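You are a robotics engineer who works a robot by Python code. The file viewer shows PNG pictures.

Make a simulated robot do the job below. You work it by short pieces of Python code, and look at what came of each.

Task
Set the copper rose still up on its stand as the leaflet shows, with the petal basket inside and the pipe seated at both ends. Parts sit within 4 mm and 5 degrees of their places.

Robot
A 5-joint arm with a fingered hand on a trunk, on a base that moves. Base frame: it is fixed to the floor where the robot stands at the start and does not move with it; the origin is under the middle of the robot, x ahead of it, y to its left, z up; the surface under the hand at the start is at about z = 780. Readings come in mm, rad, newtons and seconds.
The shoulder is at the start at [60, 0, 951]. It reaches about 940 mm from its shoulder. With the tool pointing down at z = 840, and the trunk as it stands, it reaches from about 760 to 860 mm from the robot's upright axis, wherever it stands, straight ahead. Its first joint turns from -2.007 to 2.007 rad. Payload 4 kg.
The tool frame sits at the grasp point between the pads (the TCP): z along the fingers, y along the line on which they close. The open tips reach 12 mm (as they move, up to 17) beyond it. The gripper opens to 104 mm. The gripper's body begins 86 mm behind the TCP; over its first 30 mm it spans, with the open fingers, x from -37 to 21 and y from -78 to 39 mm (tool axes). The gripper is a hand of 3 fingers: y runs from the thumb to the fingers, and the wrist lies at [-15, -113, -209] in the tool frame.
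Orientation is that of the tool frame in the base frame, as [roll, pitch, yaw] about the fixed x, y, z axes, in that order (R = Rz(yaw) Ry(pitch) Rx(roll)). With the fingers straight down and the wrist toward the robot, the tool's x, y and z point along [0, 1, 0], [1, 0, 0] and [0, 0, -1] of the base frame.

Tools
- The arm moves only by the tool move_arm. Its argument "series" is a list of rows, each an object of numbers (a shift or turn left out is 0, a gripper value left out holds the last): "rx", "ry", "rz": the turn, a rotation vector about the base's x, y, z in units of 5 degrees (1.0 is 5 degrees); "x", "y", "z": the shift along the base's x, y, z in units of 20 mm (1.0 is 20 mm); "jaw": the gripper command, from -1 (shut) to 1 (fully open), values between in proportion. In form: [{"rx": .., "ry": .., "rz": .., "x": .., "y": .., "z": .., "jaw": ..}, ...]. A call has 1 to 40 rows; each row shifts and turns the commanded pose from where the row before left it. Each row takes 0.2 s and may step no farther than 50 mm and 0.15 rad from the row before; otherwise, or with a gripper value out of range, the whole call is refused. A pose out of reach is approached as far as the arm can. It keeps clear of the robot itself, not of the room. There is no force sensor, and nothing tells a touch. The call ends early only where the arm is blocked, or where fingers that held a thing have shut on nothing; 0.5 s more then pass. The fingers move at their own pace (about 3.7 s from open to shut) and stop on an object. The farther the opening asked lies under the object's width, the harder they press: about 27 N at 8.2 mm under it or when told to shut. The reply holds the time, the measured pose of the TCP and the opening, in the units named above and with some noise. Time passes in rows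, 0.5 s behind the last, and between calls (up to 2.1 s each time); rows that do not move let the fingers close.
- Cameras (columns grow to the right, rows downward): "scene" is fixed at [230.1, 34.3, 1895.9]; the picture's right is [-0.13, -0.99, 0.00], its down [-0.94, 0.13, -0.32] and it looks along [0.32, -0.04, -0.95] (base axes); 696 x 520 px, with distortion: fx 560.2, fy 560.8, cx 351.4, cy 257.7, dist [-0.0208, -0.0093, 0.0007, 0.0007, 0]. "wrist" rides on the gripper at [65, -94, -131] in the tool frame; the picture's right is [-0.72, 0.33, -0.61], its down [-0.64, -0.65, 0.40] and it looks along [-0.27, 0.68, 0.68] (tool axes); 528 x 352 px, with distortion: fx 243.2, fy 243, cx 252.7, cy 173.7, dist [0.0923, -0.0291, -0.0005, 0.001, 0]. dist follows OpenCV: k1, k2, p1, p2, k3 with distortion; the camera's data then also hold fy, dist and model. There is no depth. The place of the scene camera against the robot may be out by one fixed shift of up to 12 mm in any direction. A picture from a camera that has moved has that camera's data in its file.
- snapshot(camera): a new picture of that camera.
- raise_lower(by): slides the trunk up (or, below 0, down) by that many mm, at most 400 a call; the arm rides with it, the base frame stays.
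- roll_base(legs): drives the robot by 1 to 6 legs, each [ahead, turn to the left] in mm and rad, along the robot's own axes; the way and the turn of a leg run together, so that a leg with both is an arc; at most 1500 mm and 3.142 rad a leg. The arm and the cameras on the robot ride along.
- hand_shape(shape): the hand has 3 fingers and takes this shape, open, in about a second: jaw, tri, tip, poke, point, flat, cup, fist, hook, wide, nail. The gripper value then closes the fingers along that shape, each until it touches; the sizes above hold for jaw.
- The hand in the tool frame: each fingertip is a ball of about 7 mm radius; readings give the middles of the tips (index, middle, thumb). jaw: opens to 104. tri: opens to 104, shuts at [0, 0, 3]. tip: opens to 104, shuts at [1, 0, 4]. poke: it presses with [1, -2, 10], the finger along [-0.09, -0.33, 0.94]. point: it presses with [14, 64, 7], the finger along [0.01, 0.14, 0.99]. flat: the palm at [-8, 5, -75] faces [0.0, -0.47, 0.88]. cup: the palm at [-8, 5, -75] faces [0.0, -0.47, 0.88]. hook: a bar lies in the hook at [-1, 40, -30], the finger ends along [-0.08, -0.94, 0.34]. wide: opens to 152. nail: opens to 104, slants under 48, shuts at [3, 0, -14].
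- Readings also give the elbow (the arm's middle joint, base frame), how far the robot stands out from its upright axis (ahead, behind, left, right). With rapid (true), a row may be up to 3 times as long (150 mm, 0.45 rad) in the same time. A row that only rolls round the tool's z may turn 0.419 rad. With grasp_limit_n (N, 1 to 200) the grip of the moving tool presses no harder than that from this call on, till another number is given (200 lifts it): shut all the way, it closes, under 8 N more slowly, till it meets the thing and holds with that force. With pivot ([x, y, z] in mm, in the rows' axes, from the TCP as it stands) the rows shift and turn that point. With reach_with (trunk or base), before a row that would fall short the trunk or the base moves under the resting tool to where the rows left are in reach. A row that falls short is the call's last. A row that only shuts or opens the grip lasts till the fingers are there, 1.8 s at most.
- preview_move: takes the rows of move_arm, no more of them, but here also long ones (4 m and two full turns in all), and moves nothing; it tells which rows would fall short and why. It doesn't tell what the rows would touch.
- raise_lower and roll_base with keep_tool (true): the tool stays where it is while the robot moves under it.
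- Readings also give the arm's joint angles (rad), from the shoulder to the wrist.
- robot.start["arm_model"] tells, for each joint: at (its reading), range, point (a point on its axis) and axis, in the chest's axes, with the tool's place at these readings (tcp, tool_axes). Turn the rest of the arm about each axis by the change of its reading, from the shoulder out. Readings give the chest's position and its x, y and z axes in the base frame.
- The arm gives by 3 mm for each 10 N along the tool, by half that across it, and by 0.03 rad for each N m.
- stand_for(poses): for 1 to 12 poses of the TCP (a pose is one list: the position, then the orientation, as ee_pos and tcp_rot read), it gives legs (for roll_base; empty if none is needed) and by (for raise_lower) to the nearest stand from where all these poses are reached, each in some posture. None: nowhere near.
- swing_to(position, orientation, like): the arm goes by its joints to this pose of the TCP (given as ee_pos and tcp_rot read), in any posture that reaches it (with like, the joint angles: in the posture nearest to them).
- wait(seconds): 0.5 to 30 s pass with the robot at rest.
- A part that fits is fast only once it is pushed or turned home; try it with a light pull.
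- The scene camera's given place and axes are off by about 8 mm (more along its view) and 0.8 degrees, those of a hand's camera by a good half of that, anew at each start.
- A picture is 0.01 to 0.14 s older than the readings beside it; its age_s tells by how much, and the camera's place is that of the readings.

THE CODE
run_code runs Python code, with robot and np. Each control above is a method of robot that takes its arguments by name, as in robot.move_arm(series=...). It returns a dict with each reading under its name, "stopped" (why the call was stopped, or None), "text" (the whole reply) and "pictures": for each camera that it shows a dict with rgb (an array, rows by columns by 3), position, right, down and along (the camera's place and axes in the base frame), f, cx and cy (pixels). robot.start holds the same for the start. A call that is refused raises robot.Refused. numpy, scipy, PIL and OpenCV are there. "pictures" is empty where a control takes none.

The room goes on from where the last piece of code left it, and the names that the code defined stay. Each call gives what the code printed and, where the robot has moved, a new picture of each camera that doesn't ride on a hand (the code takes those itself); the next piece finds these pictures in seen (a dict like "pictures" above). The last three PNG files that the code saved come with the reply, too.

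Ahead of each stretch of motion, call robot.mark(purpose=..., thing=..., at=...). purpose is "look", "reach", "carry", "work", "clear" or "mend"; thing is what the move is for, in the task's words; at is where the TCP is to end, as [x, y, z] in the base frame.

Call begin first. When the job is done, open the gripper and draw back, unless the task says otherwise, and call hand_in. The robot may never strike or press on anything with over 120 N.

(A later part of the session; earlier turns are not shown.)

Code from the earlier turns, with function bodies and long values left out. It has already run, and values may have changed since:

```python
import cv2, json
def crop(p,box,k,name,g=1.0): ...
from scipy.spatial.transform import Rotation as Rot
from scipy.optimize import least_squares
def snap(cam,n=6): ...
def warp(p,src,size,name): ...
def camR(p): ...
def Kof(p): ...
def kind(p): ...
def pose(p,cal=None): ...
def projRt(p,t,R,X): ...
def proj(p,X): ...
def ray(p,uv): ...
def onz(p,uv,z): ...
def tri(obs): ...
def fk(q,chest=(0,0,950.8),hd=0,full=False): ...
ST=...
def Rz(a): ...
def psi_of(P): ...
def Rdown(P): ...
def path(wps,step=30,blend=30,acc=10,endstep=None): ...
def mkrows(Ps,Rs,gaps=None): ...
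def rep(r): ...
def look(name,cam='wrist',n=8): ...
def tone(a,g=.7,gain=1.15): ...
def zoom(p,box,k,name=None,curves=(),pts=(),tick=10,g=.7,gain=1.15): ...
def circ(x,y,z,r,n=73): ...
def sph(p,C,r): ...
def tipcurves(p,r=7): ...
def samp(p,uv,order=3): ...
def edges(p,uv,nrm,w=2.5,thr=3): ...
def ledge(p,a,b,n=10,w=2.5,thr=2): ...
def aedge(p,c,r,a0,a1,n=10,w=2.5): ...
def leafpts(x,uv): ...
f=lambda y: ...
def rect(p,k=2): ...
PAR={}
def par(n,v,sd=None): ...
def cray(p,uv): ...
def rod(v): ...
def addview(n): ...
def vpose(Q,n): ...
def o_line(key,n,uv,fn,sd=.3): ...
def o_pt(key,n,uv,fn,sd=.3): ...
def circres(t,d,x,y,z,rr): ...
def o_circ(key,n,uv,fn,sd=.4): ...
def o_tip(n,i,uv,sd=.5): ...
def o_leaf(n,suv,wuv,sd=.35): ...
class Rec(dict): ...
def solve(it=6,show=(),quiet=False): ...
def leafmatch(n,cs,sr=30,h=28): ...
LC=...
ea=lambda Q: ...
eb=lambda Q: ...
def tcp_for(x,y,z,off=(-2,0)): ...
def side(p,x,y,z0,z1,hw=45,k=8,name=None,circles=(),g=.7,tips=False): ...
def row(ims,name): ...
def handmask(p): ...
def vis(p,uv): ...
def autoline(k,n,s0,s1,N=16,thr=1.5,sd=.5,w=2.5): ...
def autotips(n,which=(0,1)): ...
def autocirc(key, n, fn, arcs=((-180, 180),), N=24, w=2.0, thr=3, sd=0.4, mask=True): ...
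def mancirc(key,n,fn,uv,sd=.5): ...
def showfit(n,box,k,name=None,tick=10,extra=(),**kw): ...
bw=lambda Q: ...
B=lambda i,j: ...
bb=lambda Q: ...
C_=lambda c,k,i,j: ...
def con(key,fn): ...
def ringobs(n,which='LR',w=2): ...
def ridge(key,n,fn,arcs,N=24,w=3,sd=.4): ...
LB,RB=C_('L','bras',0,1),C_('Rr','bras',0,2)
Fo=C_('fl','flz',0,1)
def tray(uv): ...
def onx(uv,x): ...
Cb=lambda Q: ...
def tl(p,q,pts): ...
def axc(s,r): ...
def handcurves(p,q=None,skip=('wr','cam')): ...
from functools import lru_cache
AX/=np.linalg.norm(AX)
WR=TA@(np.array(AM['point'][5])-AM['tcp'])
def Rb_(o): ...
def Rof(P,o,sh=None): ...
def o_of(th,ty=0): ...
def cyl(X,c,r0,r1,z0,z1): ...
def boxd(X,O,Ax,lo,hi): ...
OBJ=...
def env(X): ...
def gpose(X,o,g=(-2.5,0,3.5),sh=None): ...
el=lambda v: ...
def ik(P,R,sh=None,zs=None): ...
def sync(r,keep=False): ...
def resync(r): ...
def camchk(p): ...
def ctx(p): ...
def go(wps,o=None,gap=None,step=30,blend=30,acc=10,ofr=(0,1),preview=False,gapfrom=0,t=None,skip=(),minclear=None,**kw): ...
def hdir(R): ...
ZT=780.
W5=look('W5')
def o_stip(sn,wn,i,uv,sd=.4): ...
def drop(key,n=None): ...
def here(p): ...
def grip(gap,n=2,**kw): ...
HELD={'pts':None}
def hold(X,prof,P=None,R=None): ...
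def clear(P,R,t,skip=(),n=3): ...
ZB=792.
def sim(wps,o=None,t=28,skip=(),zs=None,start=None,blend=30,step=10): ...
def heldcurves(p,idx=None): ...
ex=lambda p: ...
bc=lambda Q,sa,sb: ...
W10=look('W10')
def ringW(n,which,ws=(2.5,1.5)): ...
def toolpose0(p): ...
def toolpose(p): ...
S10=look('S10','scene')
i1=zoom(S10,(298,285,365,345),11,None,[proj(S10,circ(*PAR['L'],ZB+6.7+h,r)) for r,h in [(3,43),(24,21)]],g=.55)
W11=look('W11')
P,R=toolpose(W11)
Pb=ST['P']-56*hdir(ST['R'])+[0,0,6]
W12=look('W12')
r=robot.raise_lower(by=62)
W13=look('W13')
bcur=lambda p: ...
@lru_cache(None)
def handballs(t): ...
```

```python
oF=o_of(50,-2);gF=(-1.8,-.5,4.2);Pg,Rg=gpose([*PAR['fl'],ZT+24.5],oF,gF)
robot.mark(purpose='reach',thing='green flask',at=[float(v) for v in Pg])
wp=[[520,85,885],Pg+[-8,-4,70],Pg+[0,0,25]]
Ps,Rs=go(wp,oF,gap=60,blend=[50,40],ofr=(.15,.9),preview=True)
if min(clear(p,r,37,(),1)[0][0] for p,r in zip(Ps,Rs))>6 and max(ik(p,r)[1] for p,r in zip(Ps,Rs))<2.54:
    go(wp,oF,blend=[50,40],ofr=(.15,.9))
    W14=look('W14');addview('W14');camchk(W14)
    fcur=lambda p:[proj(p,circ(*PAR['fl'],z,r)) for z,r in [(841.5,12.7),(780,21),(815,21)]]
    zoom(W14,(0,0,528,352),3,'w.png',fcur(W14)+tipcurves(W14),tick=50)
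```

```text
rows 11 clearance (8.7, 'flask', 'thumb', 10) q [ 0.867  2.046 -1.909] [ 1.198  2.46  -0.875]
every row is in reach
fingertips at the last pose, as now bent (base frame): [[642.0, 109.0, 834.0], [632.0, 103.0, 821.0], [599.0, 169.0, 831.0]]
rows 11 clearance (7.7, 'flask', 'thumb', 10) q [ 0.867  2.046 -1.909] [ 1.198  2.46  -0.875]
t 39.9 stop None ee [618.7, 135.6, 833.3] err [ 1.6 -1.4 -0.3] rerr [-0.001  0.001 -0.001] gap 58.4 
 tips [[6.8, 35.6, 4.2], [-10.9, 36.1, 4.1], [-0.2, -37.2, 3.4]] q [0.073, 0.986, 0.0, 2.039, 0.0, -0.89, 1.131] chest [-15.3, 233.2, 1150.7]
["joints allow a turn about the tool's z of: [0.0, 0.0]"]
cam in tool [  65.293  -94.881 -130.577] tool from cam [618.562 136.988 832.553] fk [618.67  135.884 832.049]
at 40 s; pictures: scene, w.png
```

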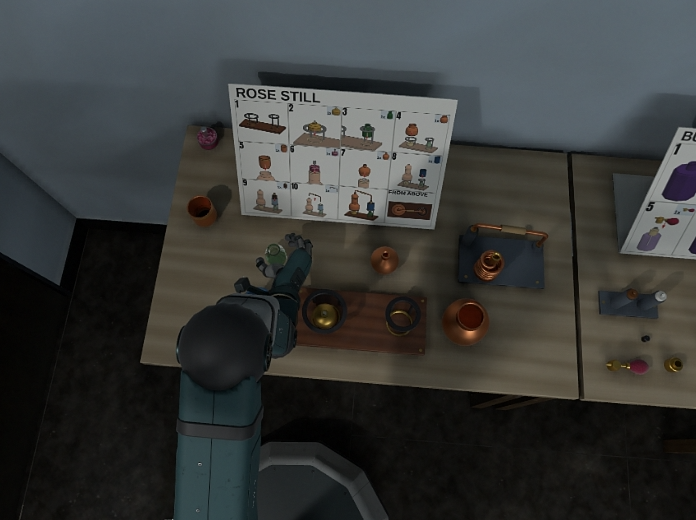

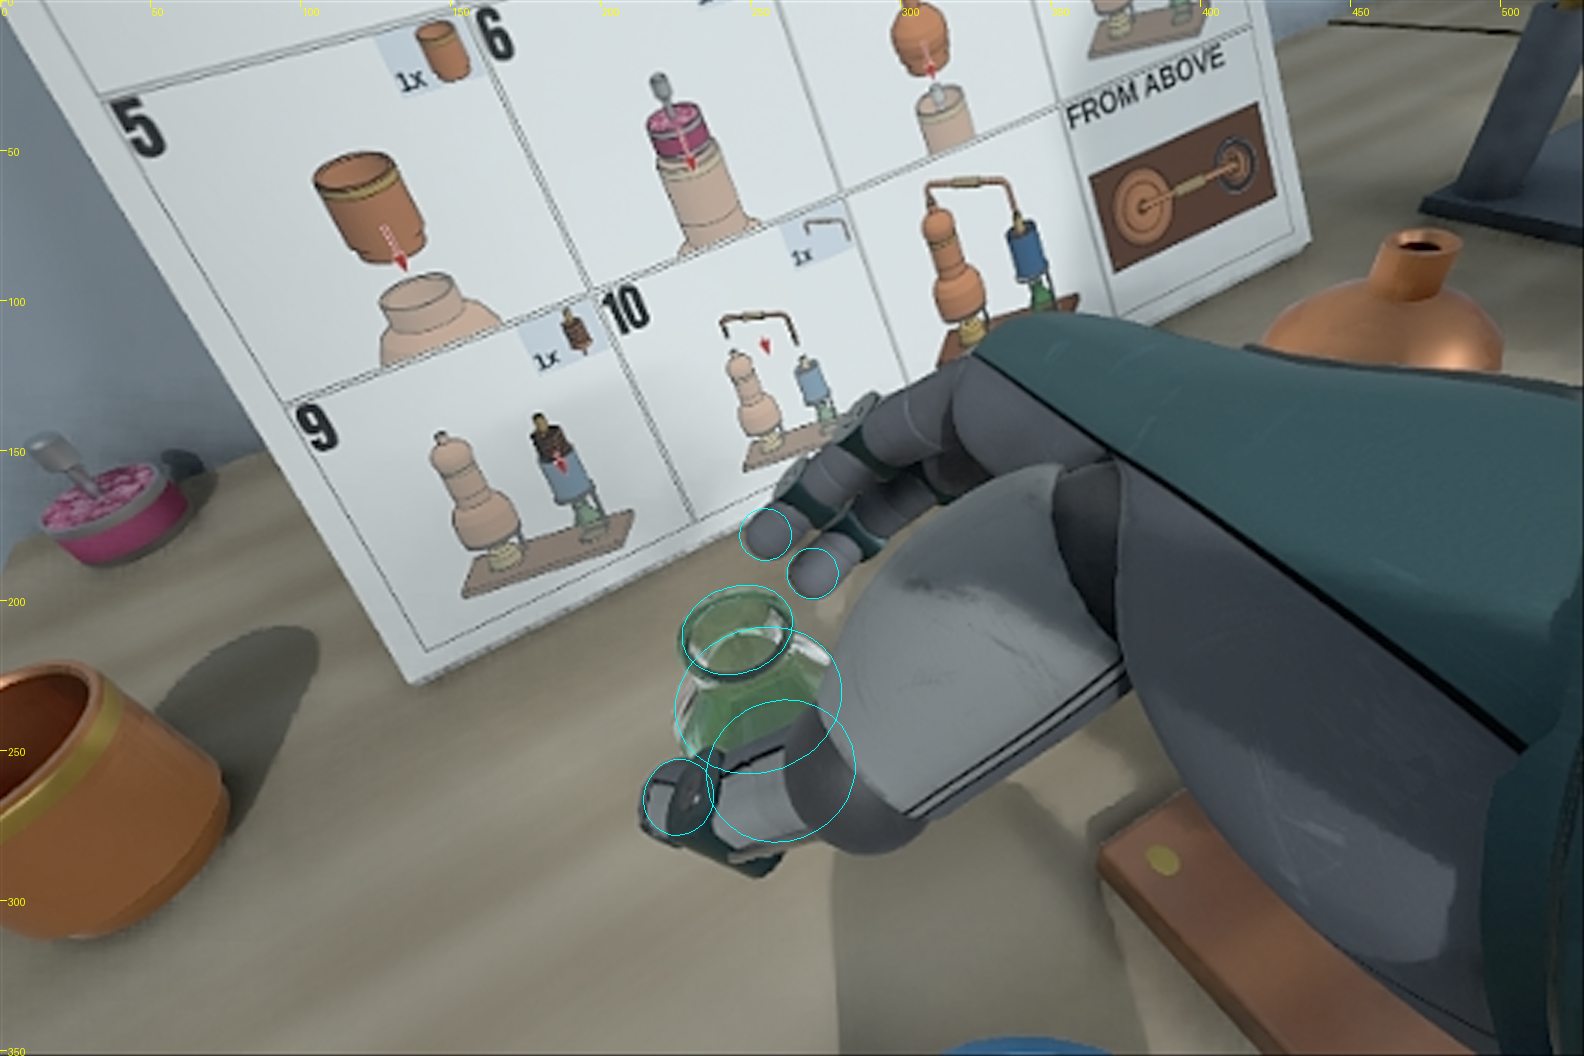

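```python
print(leafmatch('W14',LC,8));autotips('W14');PAR['flz'][0]=841.5
autocirc('Fo','W14',Fo,w=2,mask=False,sd=.6);solve(it=4,quiet=True,show=['fl','flz'])
def here(p,k=1.):
    P,R=toolpose(p);d=P-ST['P'];ST['P']=ST['P']+k*d;print('pos bias',d.round(2),'rot',Rot.from_matrix(R@ST['R'].T).as_rotvec().round(4))
here(W14,.7)
Pg,Rg=gpose([*PAR['fl'],ZT+24.5],oF,(-1.8,-1,4.2))
go([Pg],step=12,acc=5,skip=['flask'])
grip(0,1,grasp_limit_n=10)
W15=look('W15');addview('W15');leafmatch('W15',LC,8);solve(it=4,quiet=True);here(W15,0)
hold(np.r_[PAR['fl'],ZT],[(0,0),(21,0),(21,35),(11.5,50),(11.5,59),(12.7,61.5)],*toolpose(W15))
zoom(W15,(190,140,310,290),8,'a.png',heldcurves(W15,(1,2,5))+tipcurves(W15))
```

```text
19
fl [618.485 138.045] +- [0.59 0.37]
flz [841.331  12.093  10.   ] +- [0.68 0.1  1.  ]
pos bias [ 1.2  -0.65 -0.62] rot [-0.     0.002 -0.001]
rows 5 clearance (7.8, 'cooler', 'wr', 4) q [ 0.989  2.002 -0.923] [ 1.055  2.039 -0.894]
t 41.3 stop None ee [617.7, 135.2, 808.6] err [ 0.4 -0.8  0.1] rerr [-0.003  0.002 -0.001] gap 58.4 
 tips [[6.8, 35.6, 4.2], [-10.9, 36.1, 4.1], [-0.2, -37.2, 3.4]] q [0.073, 1.056, 0.0, 2.002, 0.0, -0.922, 1.131] chest [-15.3, 233.2, 1150.7]
["joints allow a turn about the tool's z of: [0.0, 0.0]"]
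t 42.8 stop None ee [617.7, 135.2, 808.7] err [ 0.4 -0.8  0.2] rerr [-0.003  0.002 -0.001] gap 38.0 
 tips [[6.2, 25.0, 4.3], [-11.5, 25.3, 4.9], [-0.2, -26.7, 2.6]] q [0.073, 1.056, 0.0, 2.002, 0.0, -0.922, 1.129] chest [-15.3, 233.2, 1150.7]
pos bias [-0.1  -0.48  0.34] rot [0.    0.002 0.001]
at 43 s; pictures: scene, a.png
```

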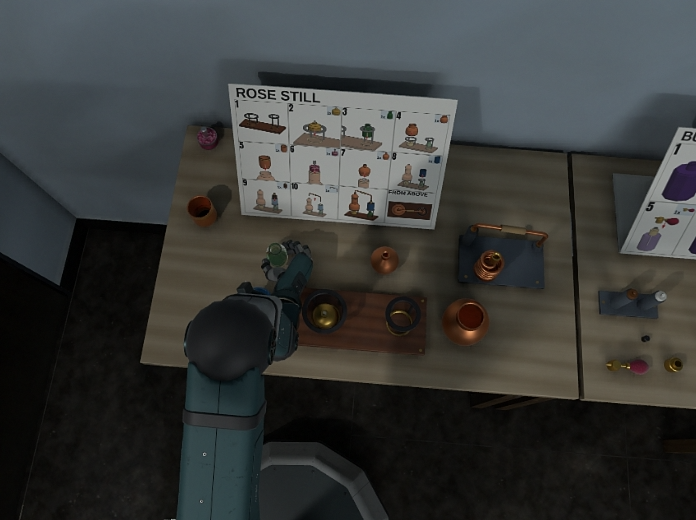

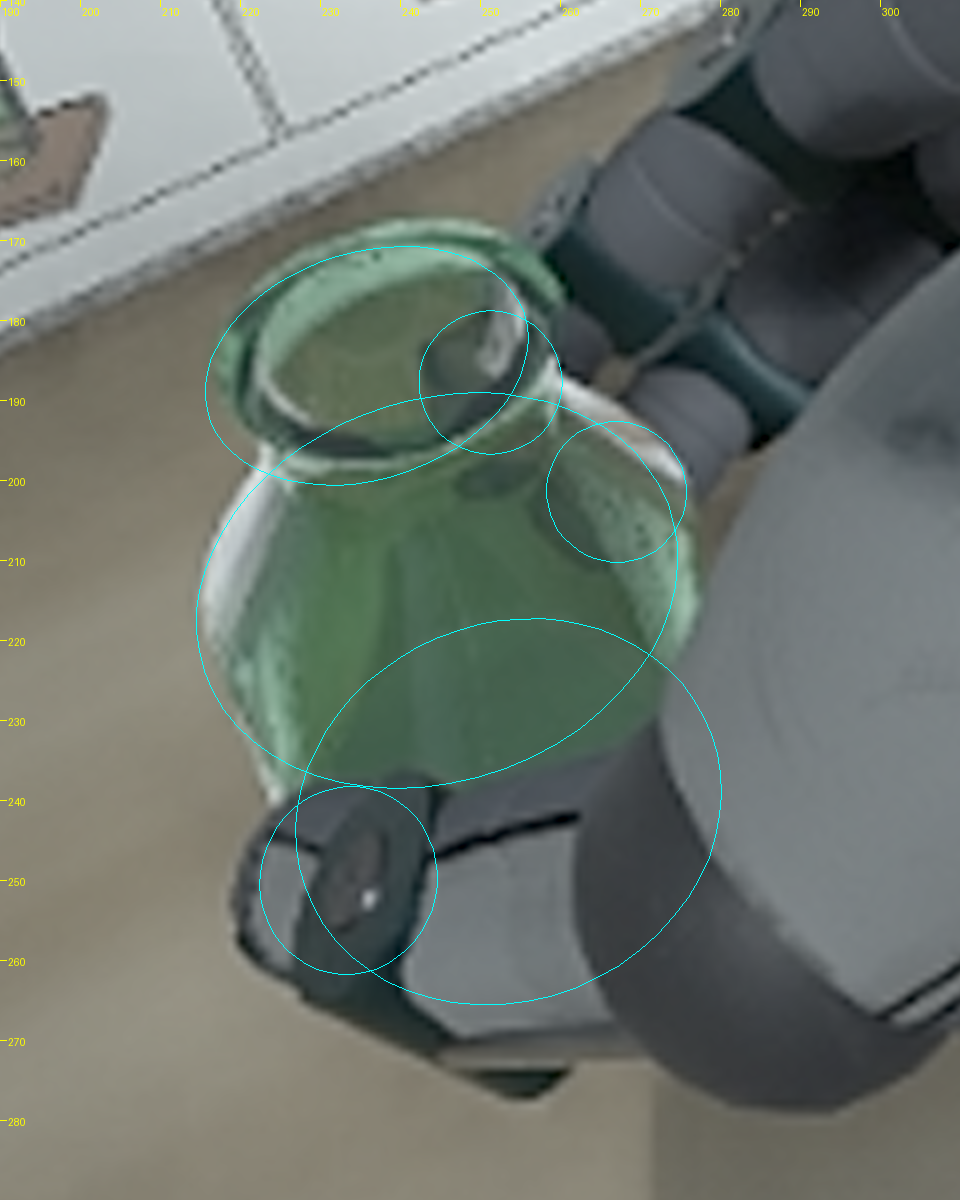

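```python
del OBJ['flask']
PR,RR_=gpose([*PAR['Rr'],ZB],oF,HELD['g']);h=hdir(RR_);print(PR,h)
robot.mark(purpose='carry',thing='green flask',at=[float(v) for v in PR])
wp=[ST['P']+[0,0,92],[440,20,903],PR-70*h+[0,22,88],PR-66*h+[0,8,22]]
go(wp,blend=[45,50,35],t=26,skip=['table'],minclear=6,step=32,acc=8)
W16=look('W16');addview('W16');S16=look('S16','scene');addview('S16');leafmatch('W16',LC,8);ringW('W16','R');here(W16,0)
showfit('W16',(0,0,528,352),3,'w.png',50,heldcurves(W16,(1,2,5)))
def heldcurves(p,idx=None,q=None):
    P,R=toolpose(q or p);u=R@HELD['u'];X=P+R@HELD['g'];a=np.cross(u,[1,0,0.]);a/=np.linalg.norm(a);b=np.cross(u,a);t=np.linspace(0,2*np.pi,60)
    return [proj(p,X+h*u+r*(np.outer(np.cos(t),a)+np.outer(np.sin(t),b))) for i,(r,h) in enumerate(HELD['prof']) if r>0 and (idx is None or i in idx)]
row([zoom(W16,(200,155,300,275),8),zoom(S16,(365,290,440,385),10,None,heldcurves(S16,(1,5),W16),g=.5)],'a.png')
```

```text
[441.764 -96.44  820.882] [ 0.999  0.039 -0.   ]
rows 19 clearance (10.6, 'cooler', 'wr', 0) q [ 0.682  2.01  -1.214] [ 1.042  2.567 -0.826]
t 45.7 stop None ee [421.4, -7.3, 905.9] err [45.6 83.7 63. ] rerr [ 0.    -0.003  0.207] gap 35.7 
 tips [[5.6, 24.4, 4.8], [-11.2, 24.6, 4.2], [-1.7, -28.0, 2.6]] q [0.489, 0.691, 0.0, 2.56, 0.0, -1.119, 1.134] chest [-15.3, 233.1, 1150.7]
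['out of reach, approached as far as the arm can: row 13 (row 13: joint 3 at its end (1 is at the shoulder); short by 18.0 mm and 0.035 rad)', "joints allow a turn about the tool's z of: [0.0, 0.0]"]
pos bias [45.97 84.01 63.29] rot [ 0.001 -0.004  0.207]
at 46 s; pictures: scene, w.png, a.png
```

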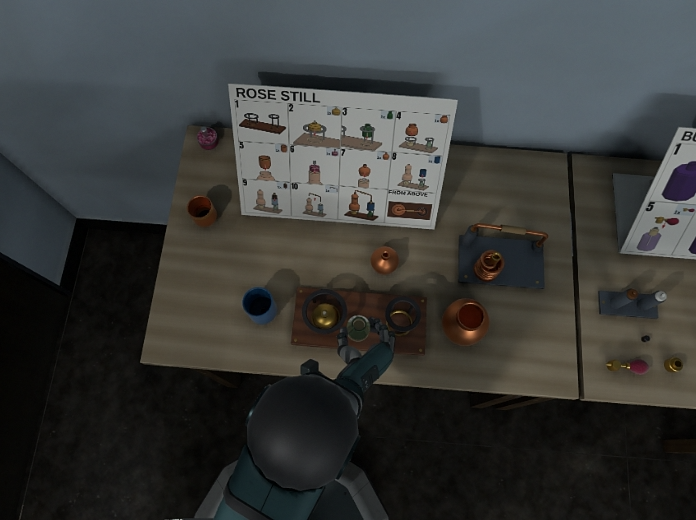

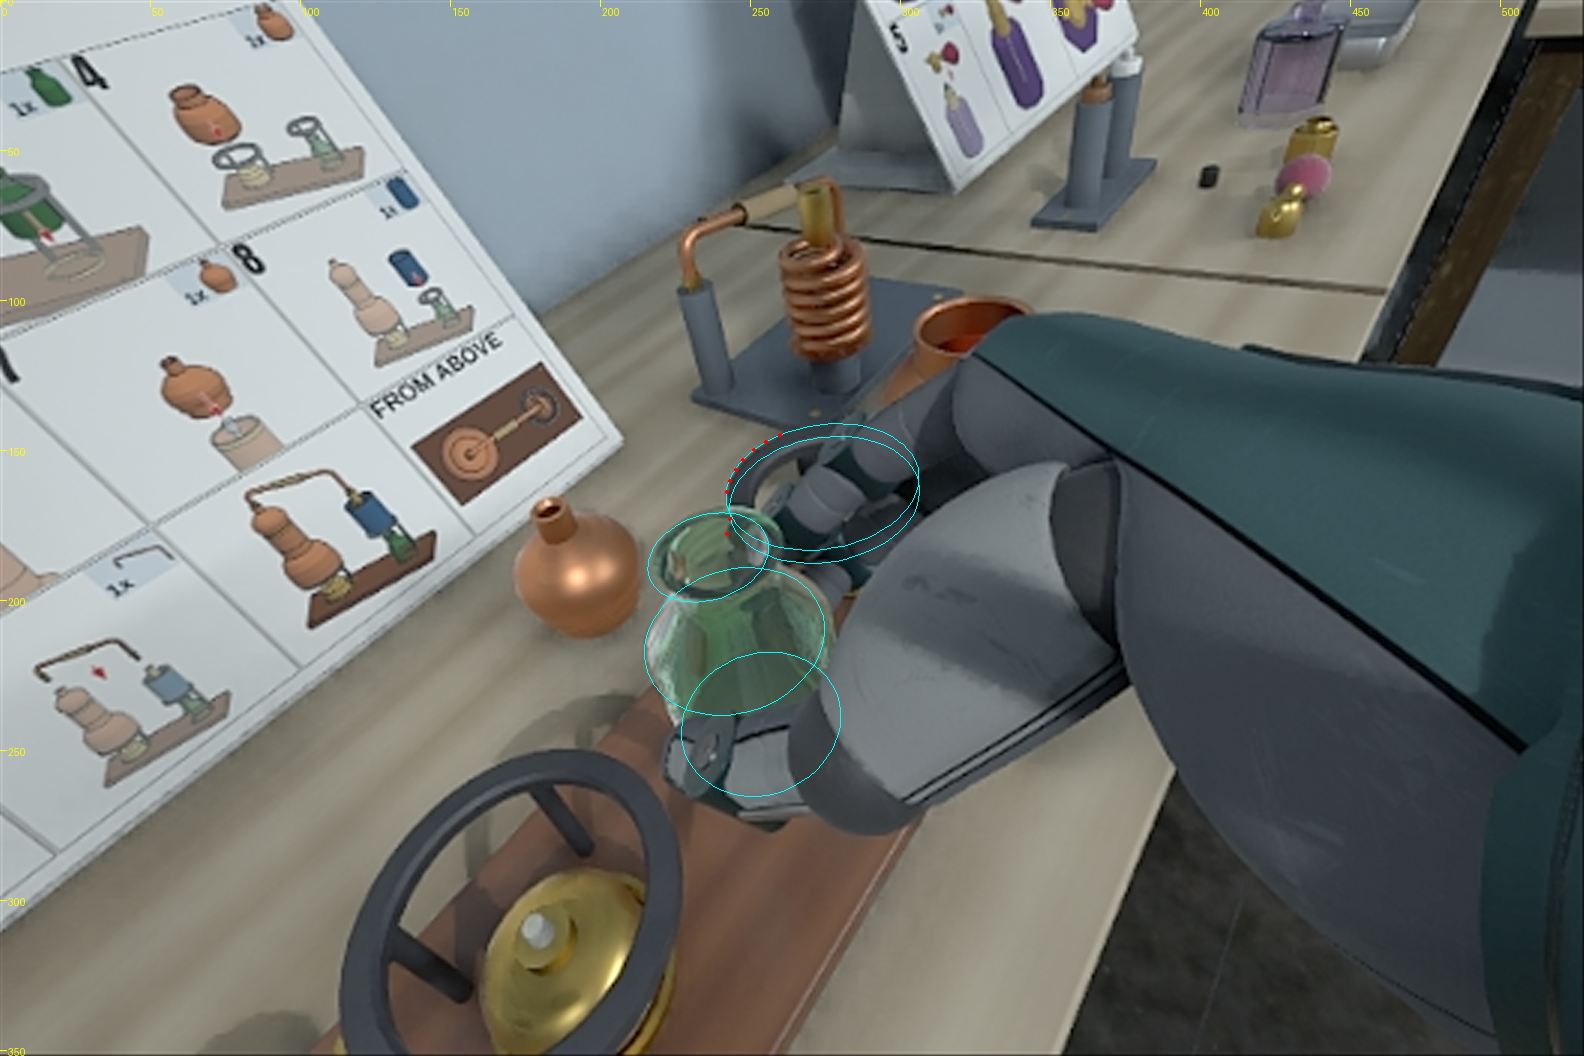

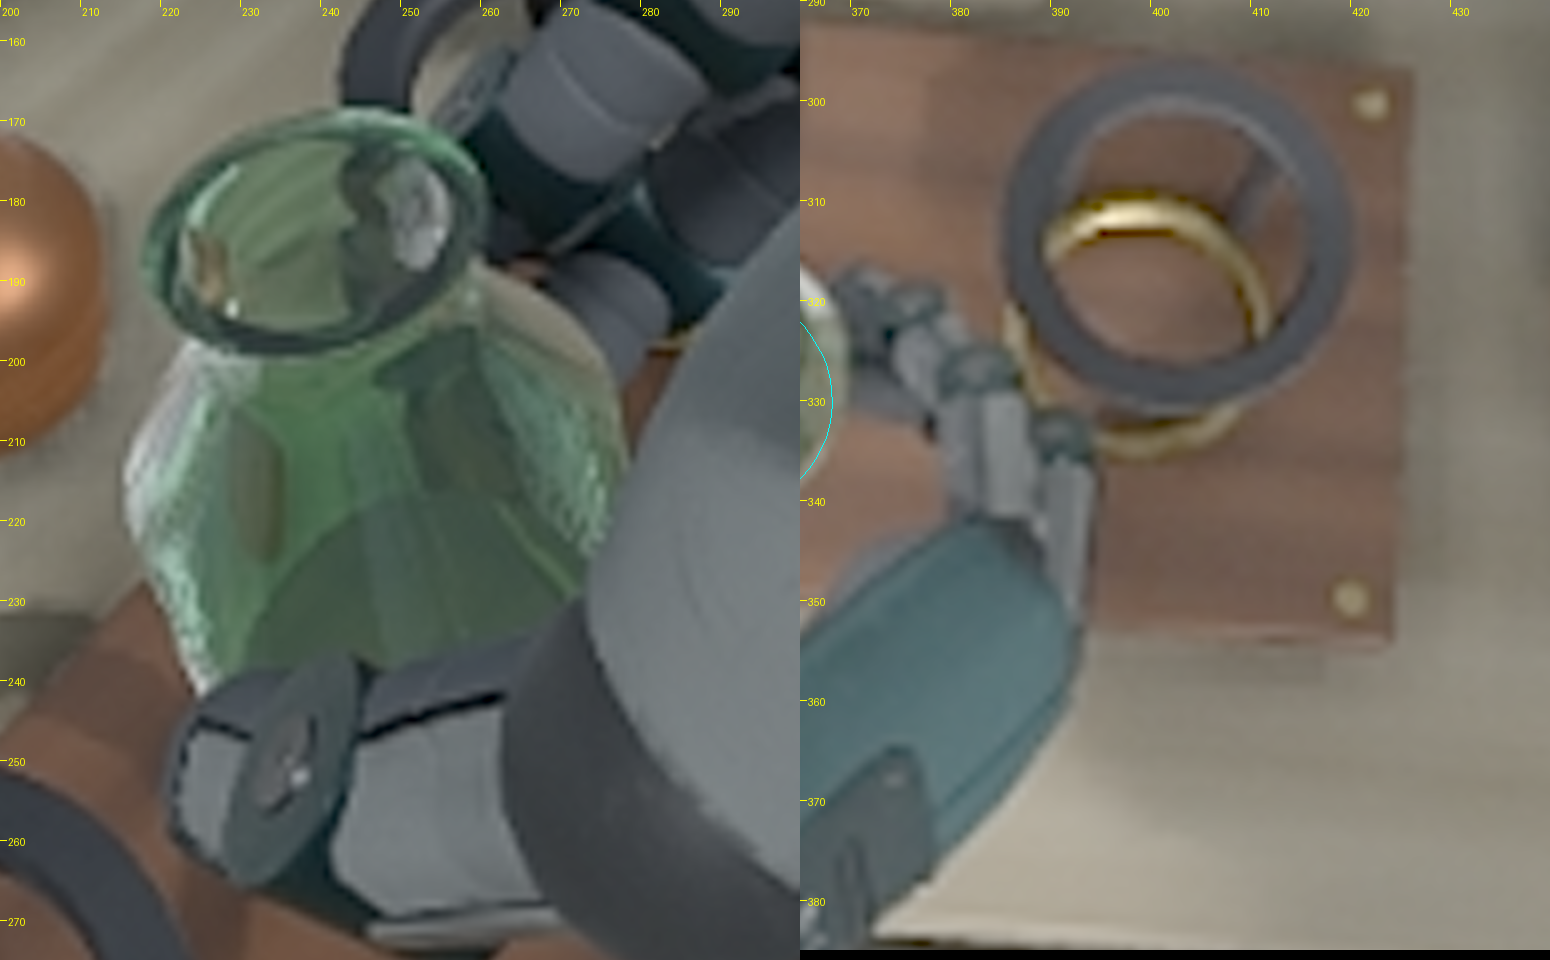

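```python
P0=ST['P'].copy();ST['P']=wp[0]-[0,0,92];Ps,_=path(wp,32,[45,50,35],8);print(Ps[11:14]);ST['P'],ST['R']=toolpose(W16);print(ST['P']);ST['R']=Rof(ST['P'],oF)
ringW('W16','L')
def sdpoly(q,poly):
    poly=np.array(poly,float);poly=np.r_[poly,[[-5,poly[-1,1]],[-5,poly[0,1]]]];A=poly;Bq=np.roll(poly,-1,0);E=Bq-A
    w=q[...,None,:]-A;tt=np.clip((w*E).sum(-1)/np.maximum((E*E).sum(-1),1e-9),0,1);d=np.linalg.norm(w-tt[...,None]*E,axis=-1).min(-1)
    y=q[...,None,1];c=((A[:,1]>y)!=(Bq[:,1]>y))&(q[...,None,0]<A[:,0]+(y-A[:,1])*E[:,0]/np.where(E[:,1]==0,1,E[:,1]))
    return np.where(c.sum(-1)%2==1,-d,d)
def silres(t,d,X,u,prof):
    prof=np.array(prof,float);C=X+u*prof[:,1].mean();s0=(C-t)@d.T;ext=np.ptp(prof[:,1])+prof[:,0].max();s=s0[:,None]+np.linspace(-ext,ext,61)
    for _ in range(3):
        Y=t+s[...,None]*d[:,None,:]-X;h=Y@u;r=np.linalg.norm(Y-h[...,None]*u,axis=-1);v=sdpoly(np.stack([r,h],-1),prof);i=v.argmin(1);sb=s[np.arange(len(d)),i];ds=s[0,1]-s[0,0];s=sb[:,None]+np.linspace(-ds,ds,15)
    return v.min(1)/sb
def circres3(t,d,X,u,r):
    Y=t+d*((X-t)@u/(d@u))[:,None]-X;e=Y/np.linalg.norm(Y,axis=1)[:,None];N=np.cross(X+r*e-t,np.cross(u,e));N/=np.linalg.norm(N,axis=1)[:,None];return (N*d).sum(1)
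def fitheld(obs,hg,sd=(1.5,1.5,1.5,.06)):
    # obs: (picture, wrist picture giving the tool pose, kind, pixels, sd); kind: 'sil' or (r,h)
    g0=HELD['g']+HELD['u']*hg;u0=HELD['u'];a=np.cross(u0,[0,1,0.]);a/=np.linalg.norm(a);b=np.cross(u0,a);D=[(ray(p,uv),toolpose(q),k,p['f']/s) for p,q,k,uv,s in obs]
    def gu(x): u=u0+x[3]*a+x[4]*b;u/=np.linalg.norm(u);return g0+x[0]*a+x[1]*b+x[2]*u0-u*hg,u
    def f(x):
        g,u=gu(x);o=[x/np.array([*sd,sd[3]])]
        for (t,d),(P,R),k,w in D: o.append(w*(silres(t,d,P+R@g,R@u,HELD['prof']) if k=='sil' else circres3(t,d,P+R@(g+u*k[1]),R@u,k[0])))
        return np.concatenate(o)
    r=least_squares(f,np.zeros(5),loss='soft_l1',diff_step=None,x_scale=[1,1,1,.02,.02]);g,u=gu(r.x);sdv=np.sqrt(np.diag(np.linalg.inv(r.jac.T@r.jac)))
    Rr_=rod(np.cross(u0,u));HELD['pts']=(HELD['pts']-HELD['g'])@Rr_.T+g;HELD['g']=g;HELD['u']=u
    print('held shift',r.x[:3],'lean deg',np.degrees(r.x[3:]),'+-',sdv[:3].round(2),np.degrees(sdv[3:]).round(1),'rms',np.sqrt(np.mean(r.fun[5:]**2)).round(2),'g',g,'u',u)
def o_up(): return least_squares(lambda o:Rb_(o)[2]-HELD['u'],ST['o']).x
lip=[(217.5,187),(219.5,181),(225,175),(234,170),(244,168),(253,170),(259,175.5),(260.7,181),(258,188),(252,194),(243,198),(234,199.2),(225,197.3),(220,193.3)]
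sil=[(215.4,215),(216.5,210),(220,203),(217,223),(220.5,231),(224,239.5),(264,189.7),(270,194),(275,201),(277.7,210)]
fitheld([(W16,W16,(12.7,61.5),lip,.6),(W16,W16,'sil',sil,.6)],24)
row([zoom(W16,(200,155,300,275),8,None,heldcurves(W16,(1,2,5)),lip+sil),zoom(S16,(325,300,395,375),11,None,heldcurves(S16,(1,2,5),W16),g=.5)],'a.png')
```

```text
[[429.178   1.811 904.193]
 [410.28  -22.354 905.564]
 [392.653 -47.474 907.084]]
[421.787  -6.996 906.174]
held shift [-1.802  0.899  3.547] lean deg [-2.095  0.385] +- [0.46 0.67 0.74] [0.  0.5] rms 0.64 g [-18.52   -1.373  17.419] u [ 0.74  -0.043 -0.671]
at 46 s; pictures: a.png
```

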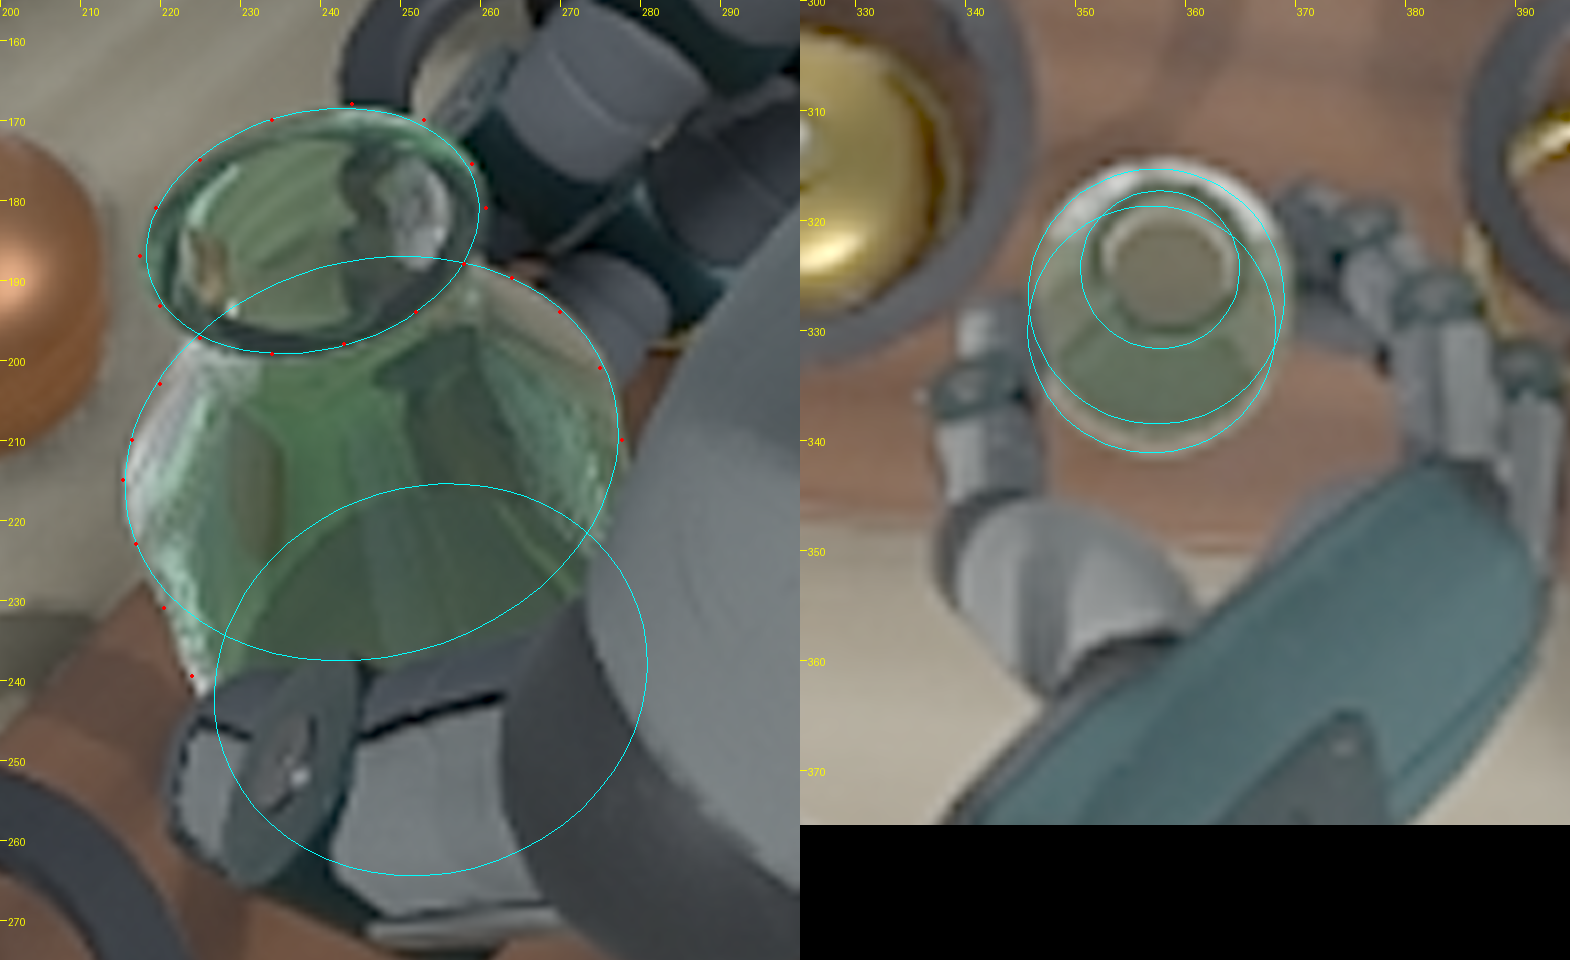

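```python
def numjac(f,st):
    def J(x):
        return np.array([(f(x+e*s)-f(x-e*s))/(2*s) for e,s in zip(np.eye(len(x)),st)]).T
    return J
def fitheld(obs,hg,sd=(1.5,1.5,.5,.05)):
    g0=HELD['g']+HELD['u']*hg;u0=HELD['u'];a=np.cross(u0,[0,1,0.]);a/=np.linalg.norm(a);b=np.cross(u0,a);D=[(ray(p,uv),toolpose(q),k,p['f']/s) for p,q,k,uv,s in obs]
    def gu(x): u=u0+x[3]*a+x[4]*b;u/=np.linalg.norm(u);return g0+x[0]*a+x[1]*b+x[2]*u0-u*hg,u
    def f(x):
        g,u=gu(x);o=[x/np.array([*sd,sd[3]]+[.4]*len(D))]
        for j,((t,d),(P,R),k,w) in enumerate(D): o.append(w*(silres(t,d,P+R@g,R@u,HELD['prof']+[x[5+j],0]) if k=='sil' else circres3(t,d,P+R@(g+u*k[1]),R@u,k[0]+x[5+j])))
        return np.concatenate(o)
    n=5+len(D);r=least_squares(f,np.zeros(n),jac=numjac(f,[.05]*3+[.001]*2+[.05]*len(D)),loss='soft_l1',x_scale=[1,1,1,.02,.02]+[1]*len(D));g,u=gu(r.x);sdv=np.sqrt(np.diag(np.linalg.inv(r.jac.T@r.jac)))
    Rr_=rod(np.cross(u0,u));HELD['pts']=(HELD['pts']-HELD['g'])@Rr_.T+g;HELD['g']=g;HELD['u']=u
    print('held shift',r.x[:3],'lean deg',np.degrees(r.x[3:5]),'dr',r.x[5:],'+-',sdv[:3].round(2),np.degrees(sdv[3:5]).round(1),'rms',np.sqrt(np.mean(r.fun[n:]**2)).round(2),'g',g,'u',u)
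FP=[(0,0),(21,0),(21,35),(11.5,50),(11.5,59),(12.7,61.5)]
hold(np.r_[PAR['fl'],ZT],FP,*toolpose(W15))
ss=np.r_[aedge(S16,(357.7,326.2),12,170,330,10,1.8),aedge(S16,(357.3,330),11.6,10,140,8,1.8)]
fitheld([(W16,W16,(12.7,61.5),lip,.6),(W16,W16,'sil',sil,.6),(S16,W16,'sil',ss,.4)],24)
row([zoom(W16,(200,155,300,275),8,None,heldcurves(W16,(1,2,5)),lip+sil),zoom(S16,(325,300,395,375),11,None,heldcurves(S16,(1,2,5),W16),ss,g=.5)],'a.png')
oF2=o_up();print(oF,oF2)
PR,RR_=gpose([*PAR['Rr'],ZB],oF2,HELD['g']);h=hdir(RR_)
sim([[394,-50,885],PR-66*h+[0,10,22],PR-40*h+[0,2,11],PR+[0,0,9]],oF2,t=26,step=14)
```

```text
held shift [-0.672 -1.14   0.604] lean deg [-1.017 -1.33 ] dr [0.756 0.404 0.298] +- [0.23 0.3  0.57] [0.4 0.6] rms 0.76 g [-20.298  -0.515  19.615] u [ 0.753 -0.013 -0.658]
[-0.362  1.133] [-0.363  1.098]
[415. -17. 901.] [ 0.71  2.56 -1.13] [(20.7, 'ringR', 'mid'), (33.6, 'ringL', 'held')]
[408. -28. 896.] [ 0.73  2.55 -1.14] [(15.5, 'ringR', 'mid'), (41.0, 'ringL', 'held')]
[402. -38. 890.] [ 0.75  2.54 -1.15] [(9.3, 'ringR', 'idx'), (50.7, 'ringL', 'held')]
[396. -48. 883.] [ 0.78  2.52 -1.17] [(5.3, 'ringR', 'idx'), (56.4, 'postR-1', 'held')]
[391. -58. 875.] [ 0.81  2.51 -1.18] [(6.9, 'ringR', 'idx'), (52.6, 'board', 'held')]
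[386. -67. 866.] [ 0.84  2.48 -1.19] [(9.1, 'ringR', 'held'), (43.5, 'board', 'held')]
[382. -76. 856.] [ 0.88  2.46 -1.21] [(13.9, 'ringR', 'held'), (33.6, 'board', 'held')]
[382. -85. 845.] [ 0.92  2.43 -1.21] [(15.4, 'ringR', 'held'), (23.3, 'board', 'held')]
[389. -91. 837.] [ 0.94  2.38 -1.19] [(9.1, 'ringR', 'held'), (13.6, 'brassR', 'held')]
[402. -94. 833.] [ 0.95  2.35 -1.17] [(7.7, 'brassR', 'held'), (9.1, 'ringR', 'held')]
[416. -95. 831.] [ 0.96  2.31 -1.14] [(5.6, 'brassR', 'held'), (8.9, 'board', 'held')]
[429. -95. 830.] [ 0.96  2.28 -1.11] [(4.5, 'brassR', 'held'), (7.8, 'board', 'held')]
[442. -95. 829.] [ 0.96  2.25 -1.08] [(2.9, 'postR1', 'idx'), (4.6, 'brassR', 'held')]
at 46 s; pictures: a.png
```

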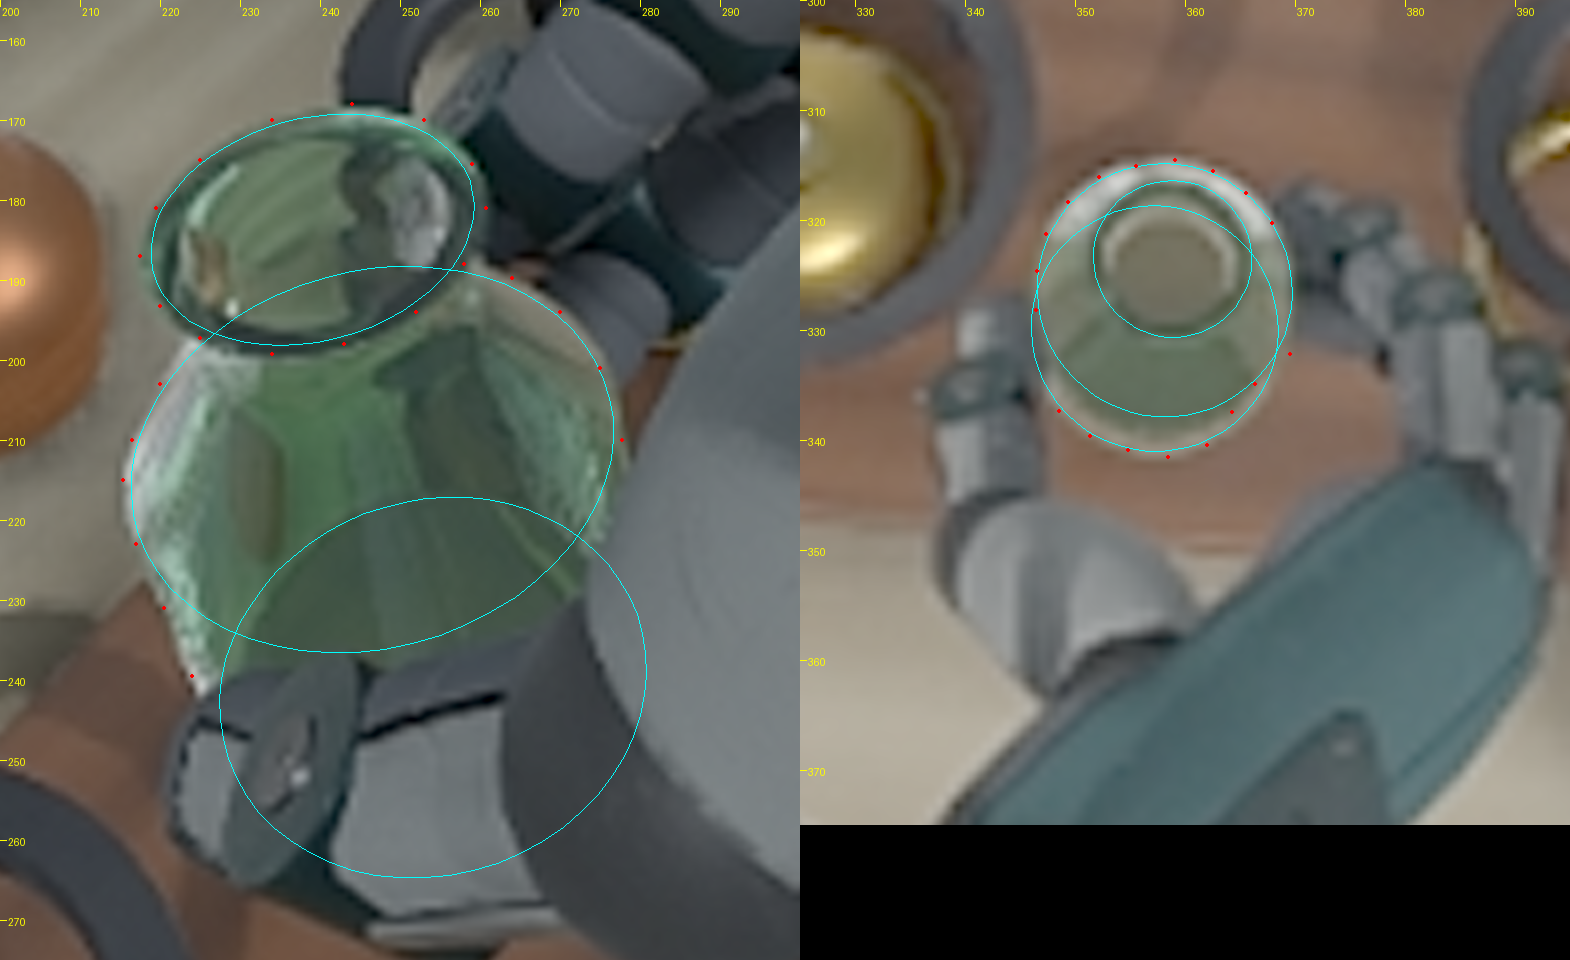

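```python
import re
def cmdbias(txt,P,R):
    T=np.array(json.loads(re.search(r'base frame\): (\[\[.*\]\])',txt).group(1)));return (T-(P+np.array(ST['last']['fingertips'])@R.T)).mean(0)
def go(wps,o=None,gap=None,step=30,blend=30,acc=10,ofr=(0,1),preview=False,gapfrom=0,t=None,skip=(),minclear=None,**kw):
    o0=np.array(ST['o'],float);o1=o0 if o is None else np.array(o,float)
    for _ in range(30):
        Ps,fr=path(wps,step,blend,acc);f=np.clip((fr-ofr[0])/(ofr[1]-ofr[0]),0,1)
        if ofr!=(0,1): f=.5*f+.5*f*f*(3-2*f)
        Rs=[Rof(p,o0+(o1-o0)*u) for p,u in zip(Ps,f)]
        rows=mkrows(Ps,Rs,[gap if u>=gapfrom else None for u in fr])
        if max(np.linalg.norm([r['rx'],r['ry'],r['rz']]) for r in rows)<1.6: break
        step*=.9;acc*=.85
    t0=round(ST['last']['fingertips'][0][1]);ts=[t] if t else {t0,t0 if gap is None else round(gap/2+7)}
    cl=min((clear(p,r,tt,skip,1)[0]+(i,) for i,(p,r) in enumerate(zip(Ps,Rs)) for tt in ts));q=np.array([ik(p,r) for p,r in zip(Ps,Rs)])
    txt=robot.preview_move(series=rows)['text']
    print('rows',len(rows),'clearance',cl,'q',q.min(0),q.max(0),'|',txt.split('\n')[0],'| bias',cmdbias(txt,Ps[-1],Rs[-1]).round(1))
    if preview: return Ps,Rs
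    if not txt.startswith('every row'): raise RuntimeError('would fall short')
    if minclear is not None and cl[0]<minclear: raise RuntimeError('too close')
    r=robot.move_arm(series=rows,**kw);ST['P']=Ps[-1];ST['R']=Rs[-1];ST['o']=o1;rep(r)
    ex=[l for l in r['text'].split('\n') if l.split(':')[0] not in robot.start and not l.startswith('joints allow')]
    if ex or r['stopped']: print(ex)
    if r['stopped'] or np.linalg.norm(r['ee_pos']-ST['P'])>8: raise RuntimeError('move ended off target')
    return r
PR,RR_=gpose([*PAR['Rr'],ZB],oF,HELD['g']);h=hdir(RR_)
wp=[[393,-44,884],PR-66*h+[0,18,30],PR-58*h+[0,3,13]]
_=go(wp,preview=True,step=18,acc=6)
```

```text
rows 10 clearance (10.1, 'ringR', 'idx', 4) q [ 0.692  2.381 -1.216] [ 0.959  2.562 -1.12 ] | every row is in reach | bias [ 0.2 -3.5 -2.9]
at 46 s; pictures: scene
```

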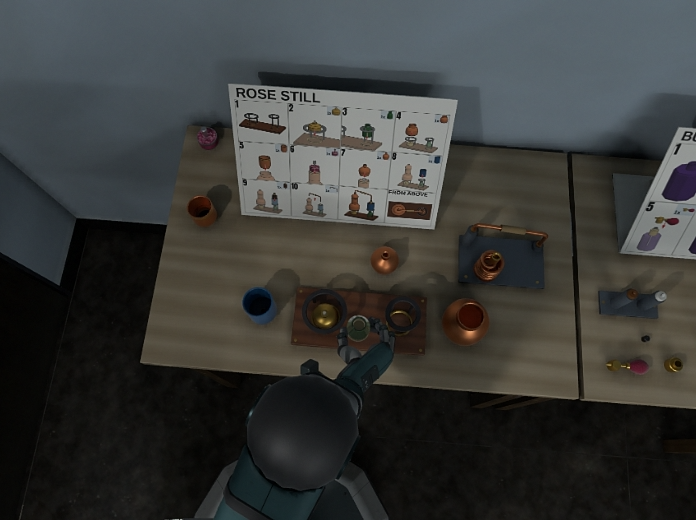

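```python
wp=[[392,-42,885],PR-67*h+[0,19,32],PR-58*h+[0,4,14]]
go(wp,step=18,acc=6,minclear=6)
W17=look('W17');addview('W17');S17=look('S17','scene');addview('S17');print(leafmatch('W17',LC,8));ringW('W17','RL');here(W17,1)
showfit('W17',(100,100,320,330),6,'w.png',20,heldcurves(W17,(1,2,5))+[proj(W17,circ(*RB(PAR)))])
zoom(S17,(365,290,450,385),11,'a.png',heldcurves(S17,(1,2,5),W17),g=.5)
print(Rot.from_matrix(Rof(ST['P'],oF)@ST['R'].T).as_rotvec(),least_squares(lambda o:Rb_(o)[2]-toolpose(W17)[1][2],oF).x,oF)
```

```text
rows 10 clearance (11.7, 'board', 'held', 9) q [ 0.691  2.384 -1.217] [ 0.956  2.563 -1.12 ] | every row is in reach | bias [ 0.2 -3.5 -2.9]
t 48.0 stop None ee [384.5, -98.5, 831.3] err [ 0.9 -4.3 -2.8] rerr [-0.005  0.006 -0.002] gap 35.7 
 tips [[5.6, 24.4, 4.8], [-11.2, 24.6, 4.2], [-1.7, -28.0, 2.6]] q [0.693, 0.963, 0.0, 2.372, 0.0, -1.201, 1.124] chest [-15.3, 233.1, 1150.7]
1
pos bias [ 0.7  -2.98 -2.36] rot [-0.003  0.004 -0.   ]
[-0.    -0.    -0.003] [-0.361  1.127] [-0.362  1.133]
at 48 s; pictures: scene, w.png, a.png
```

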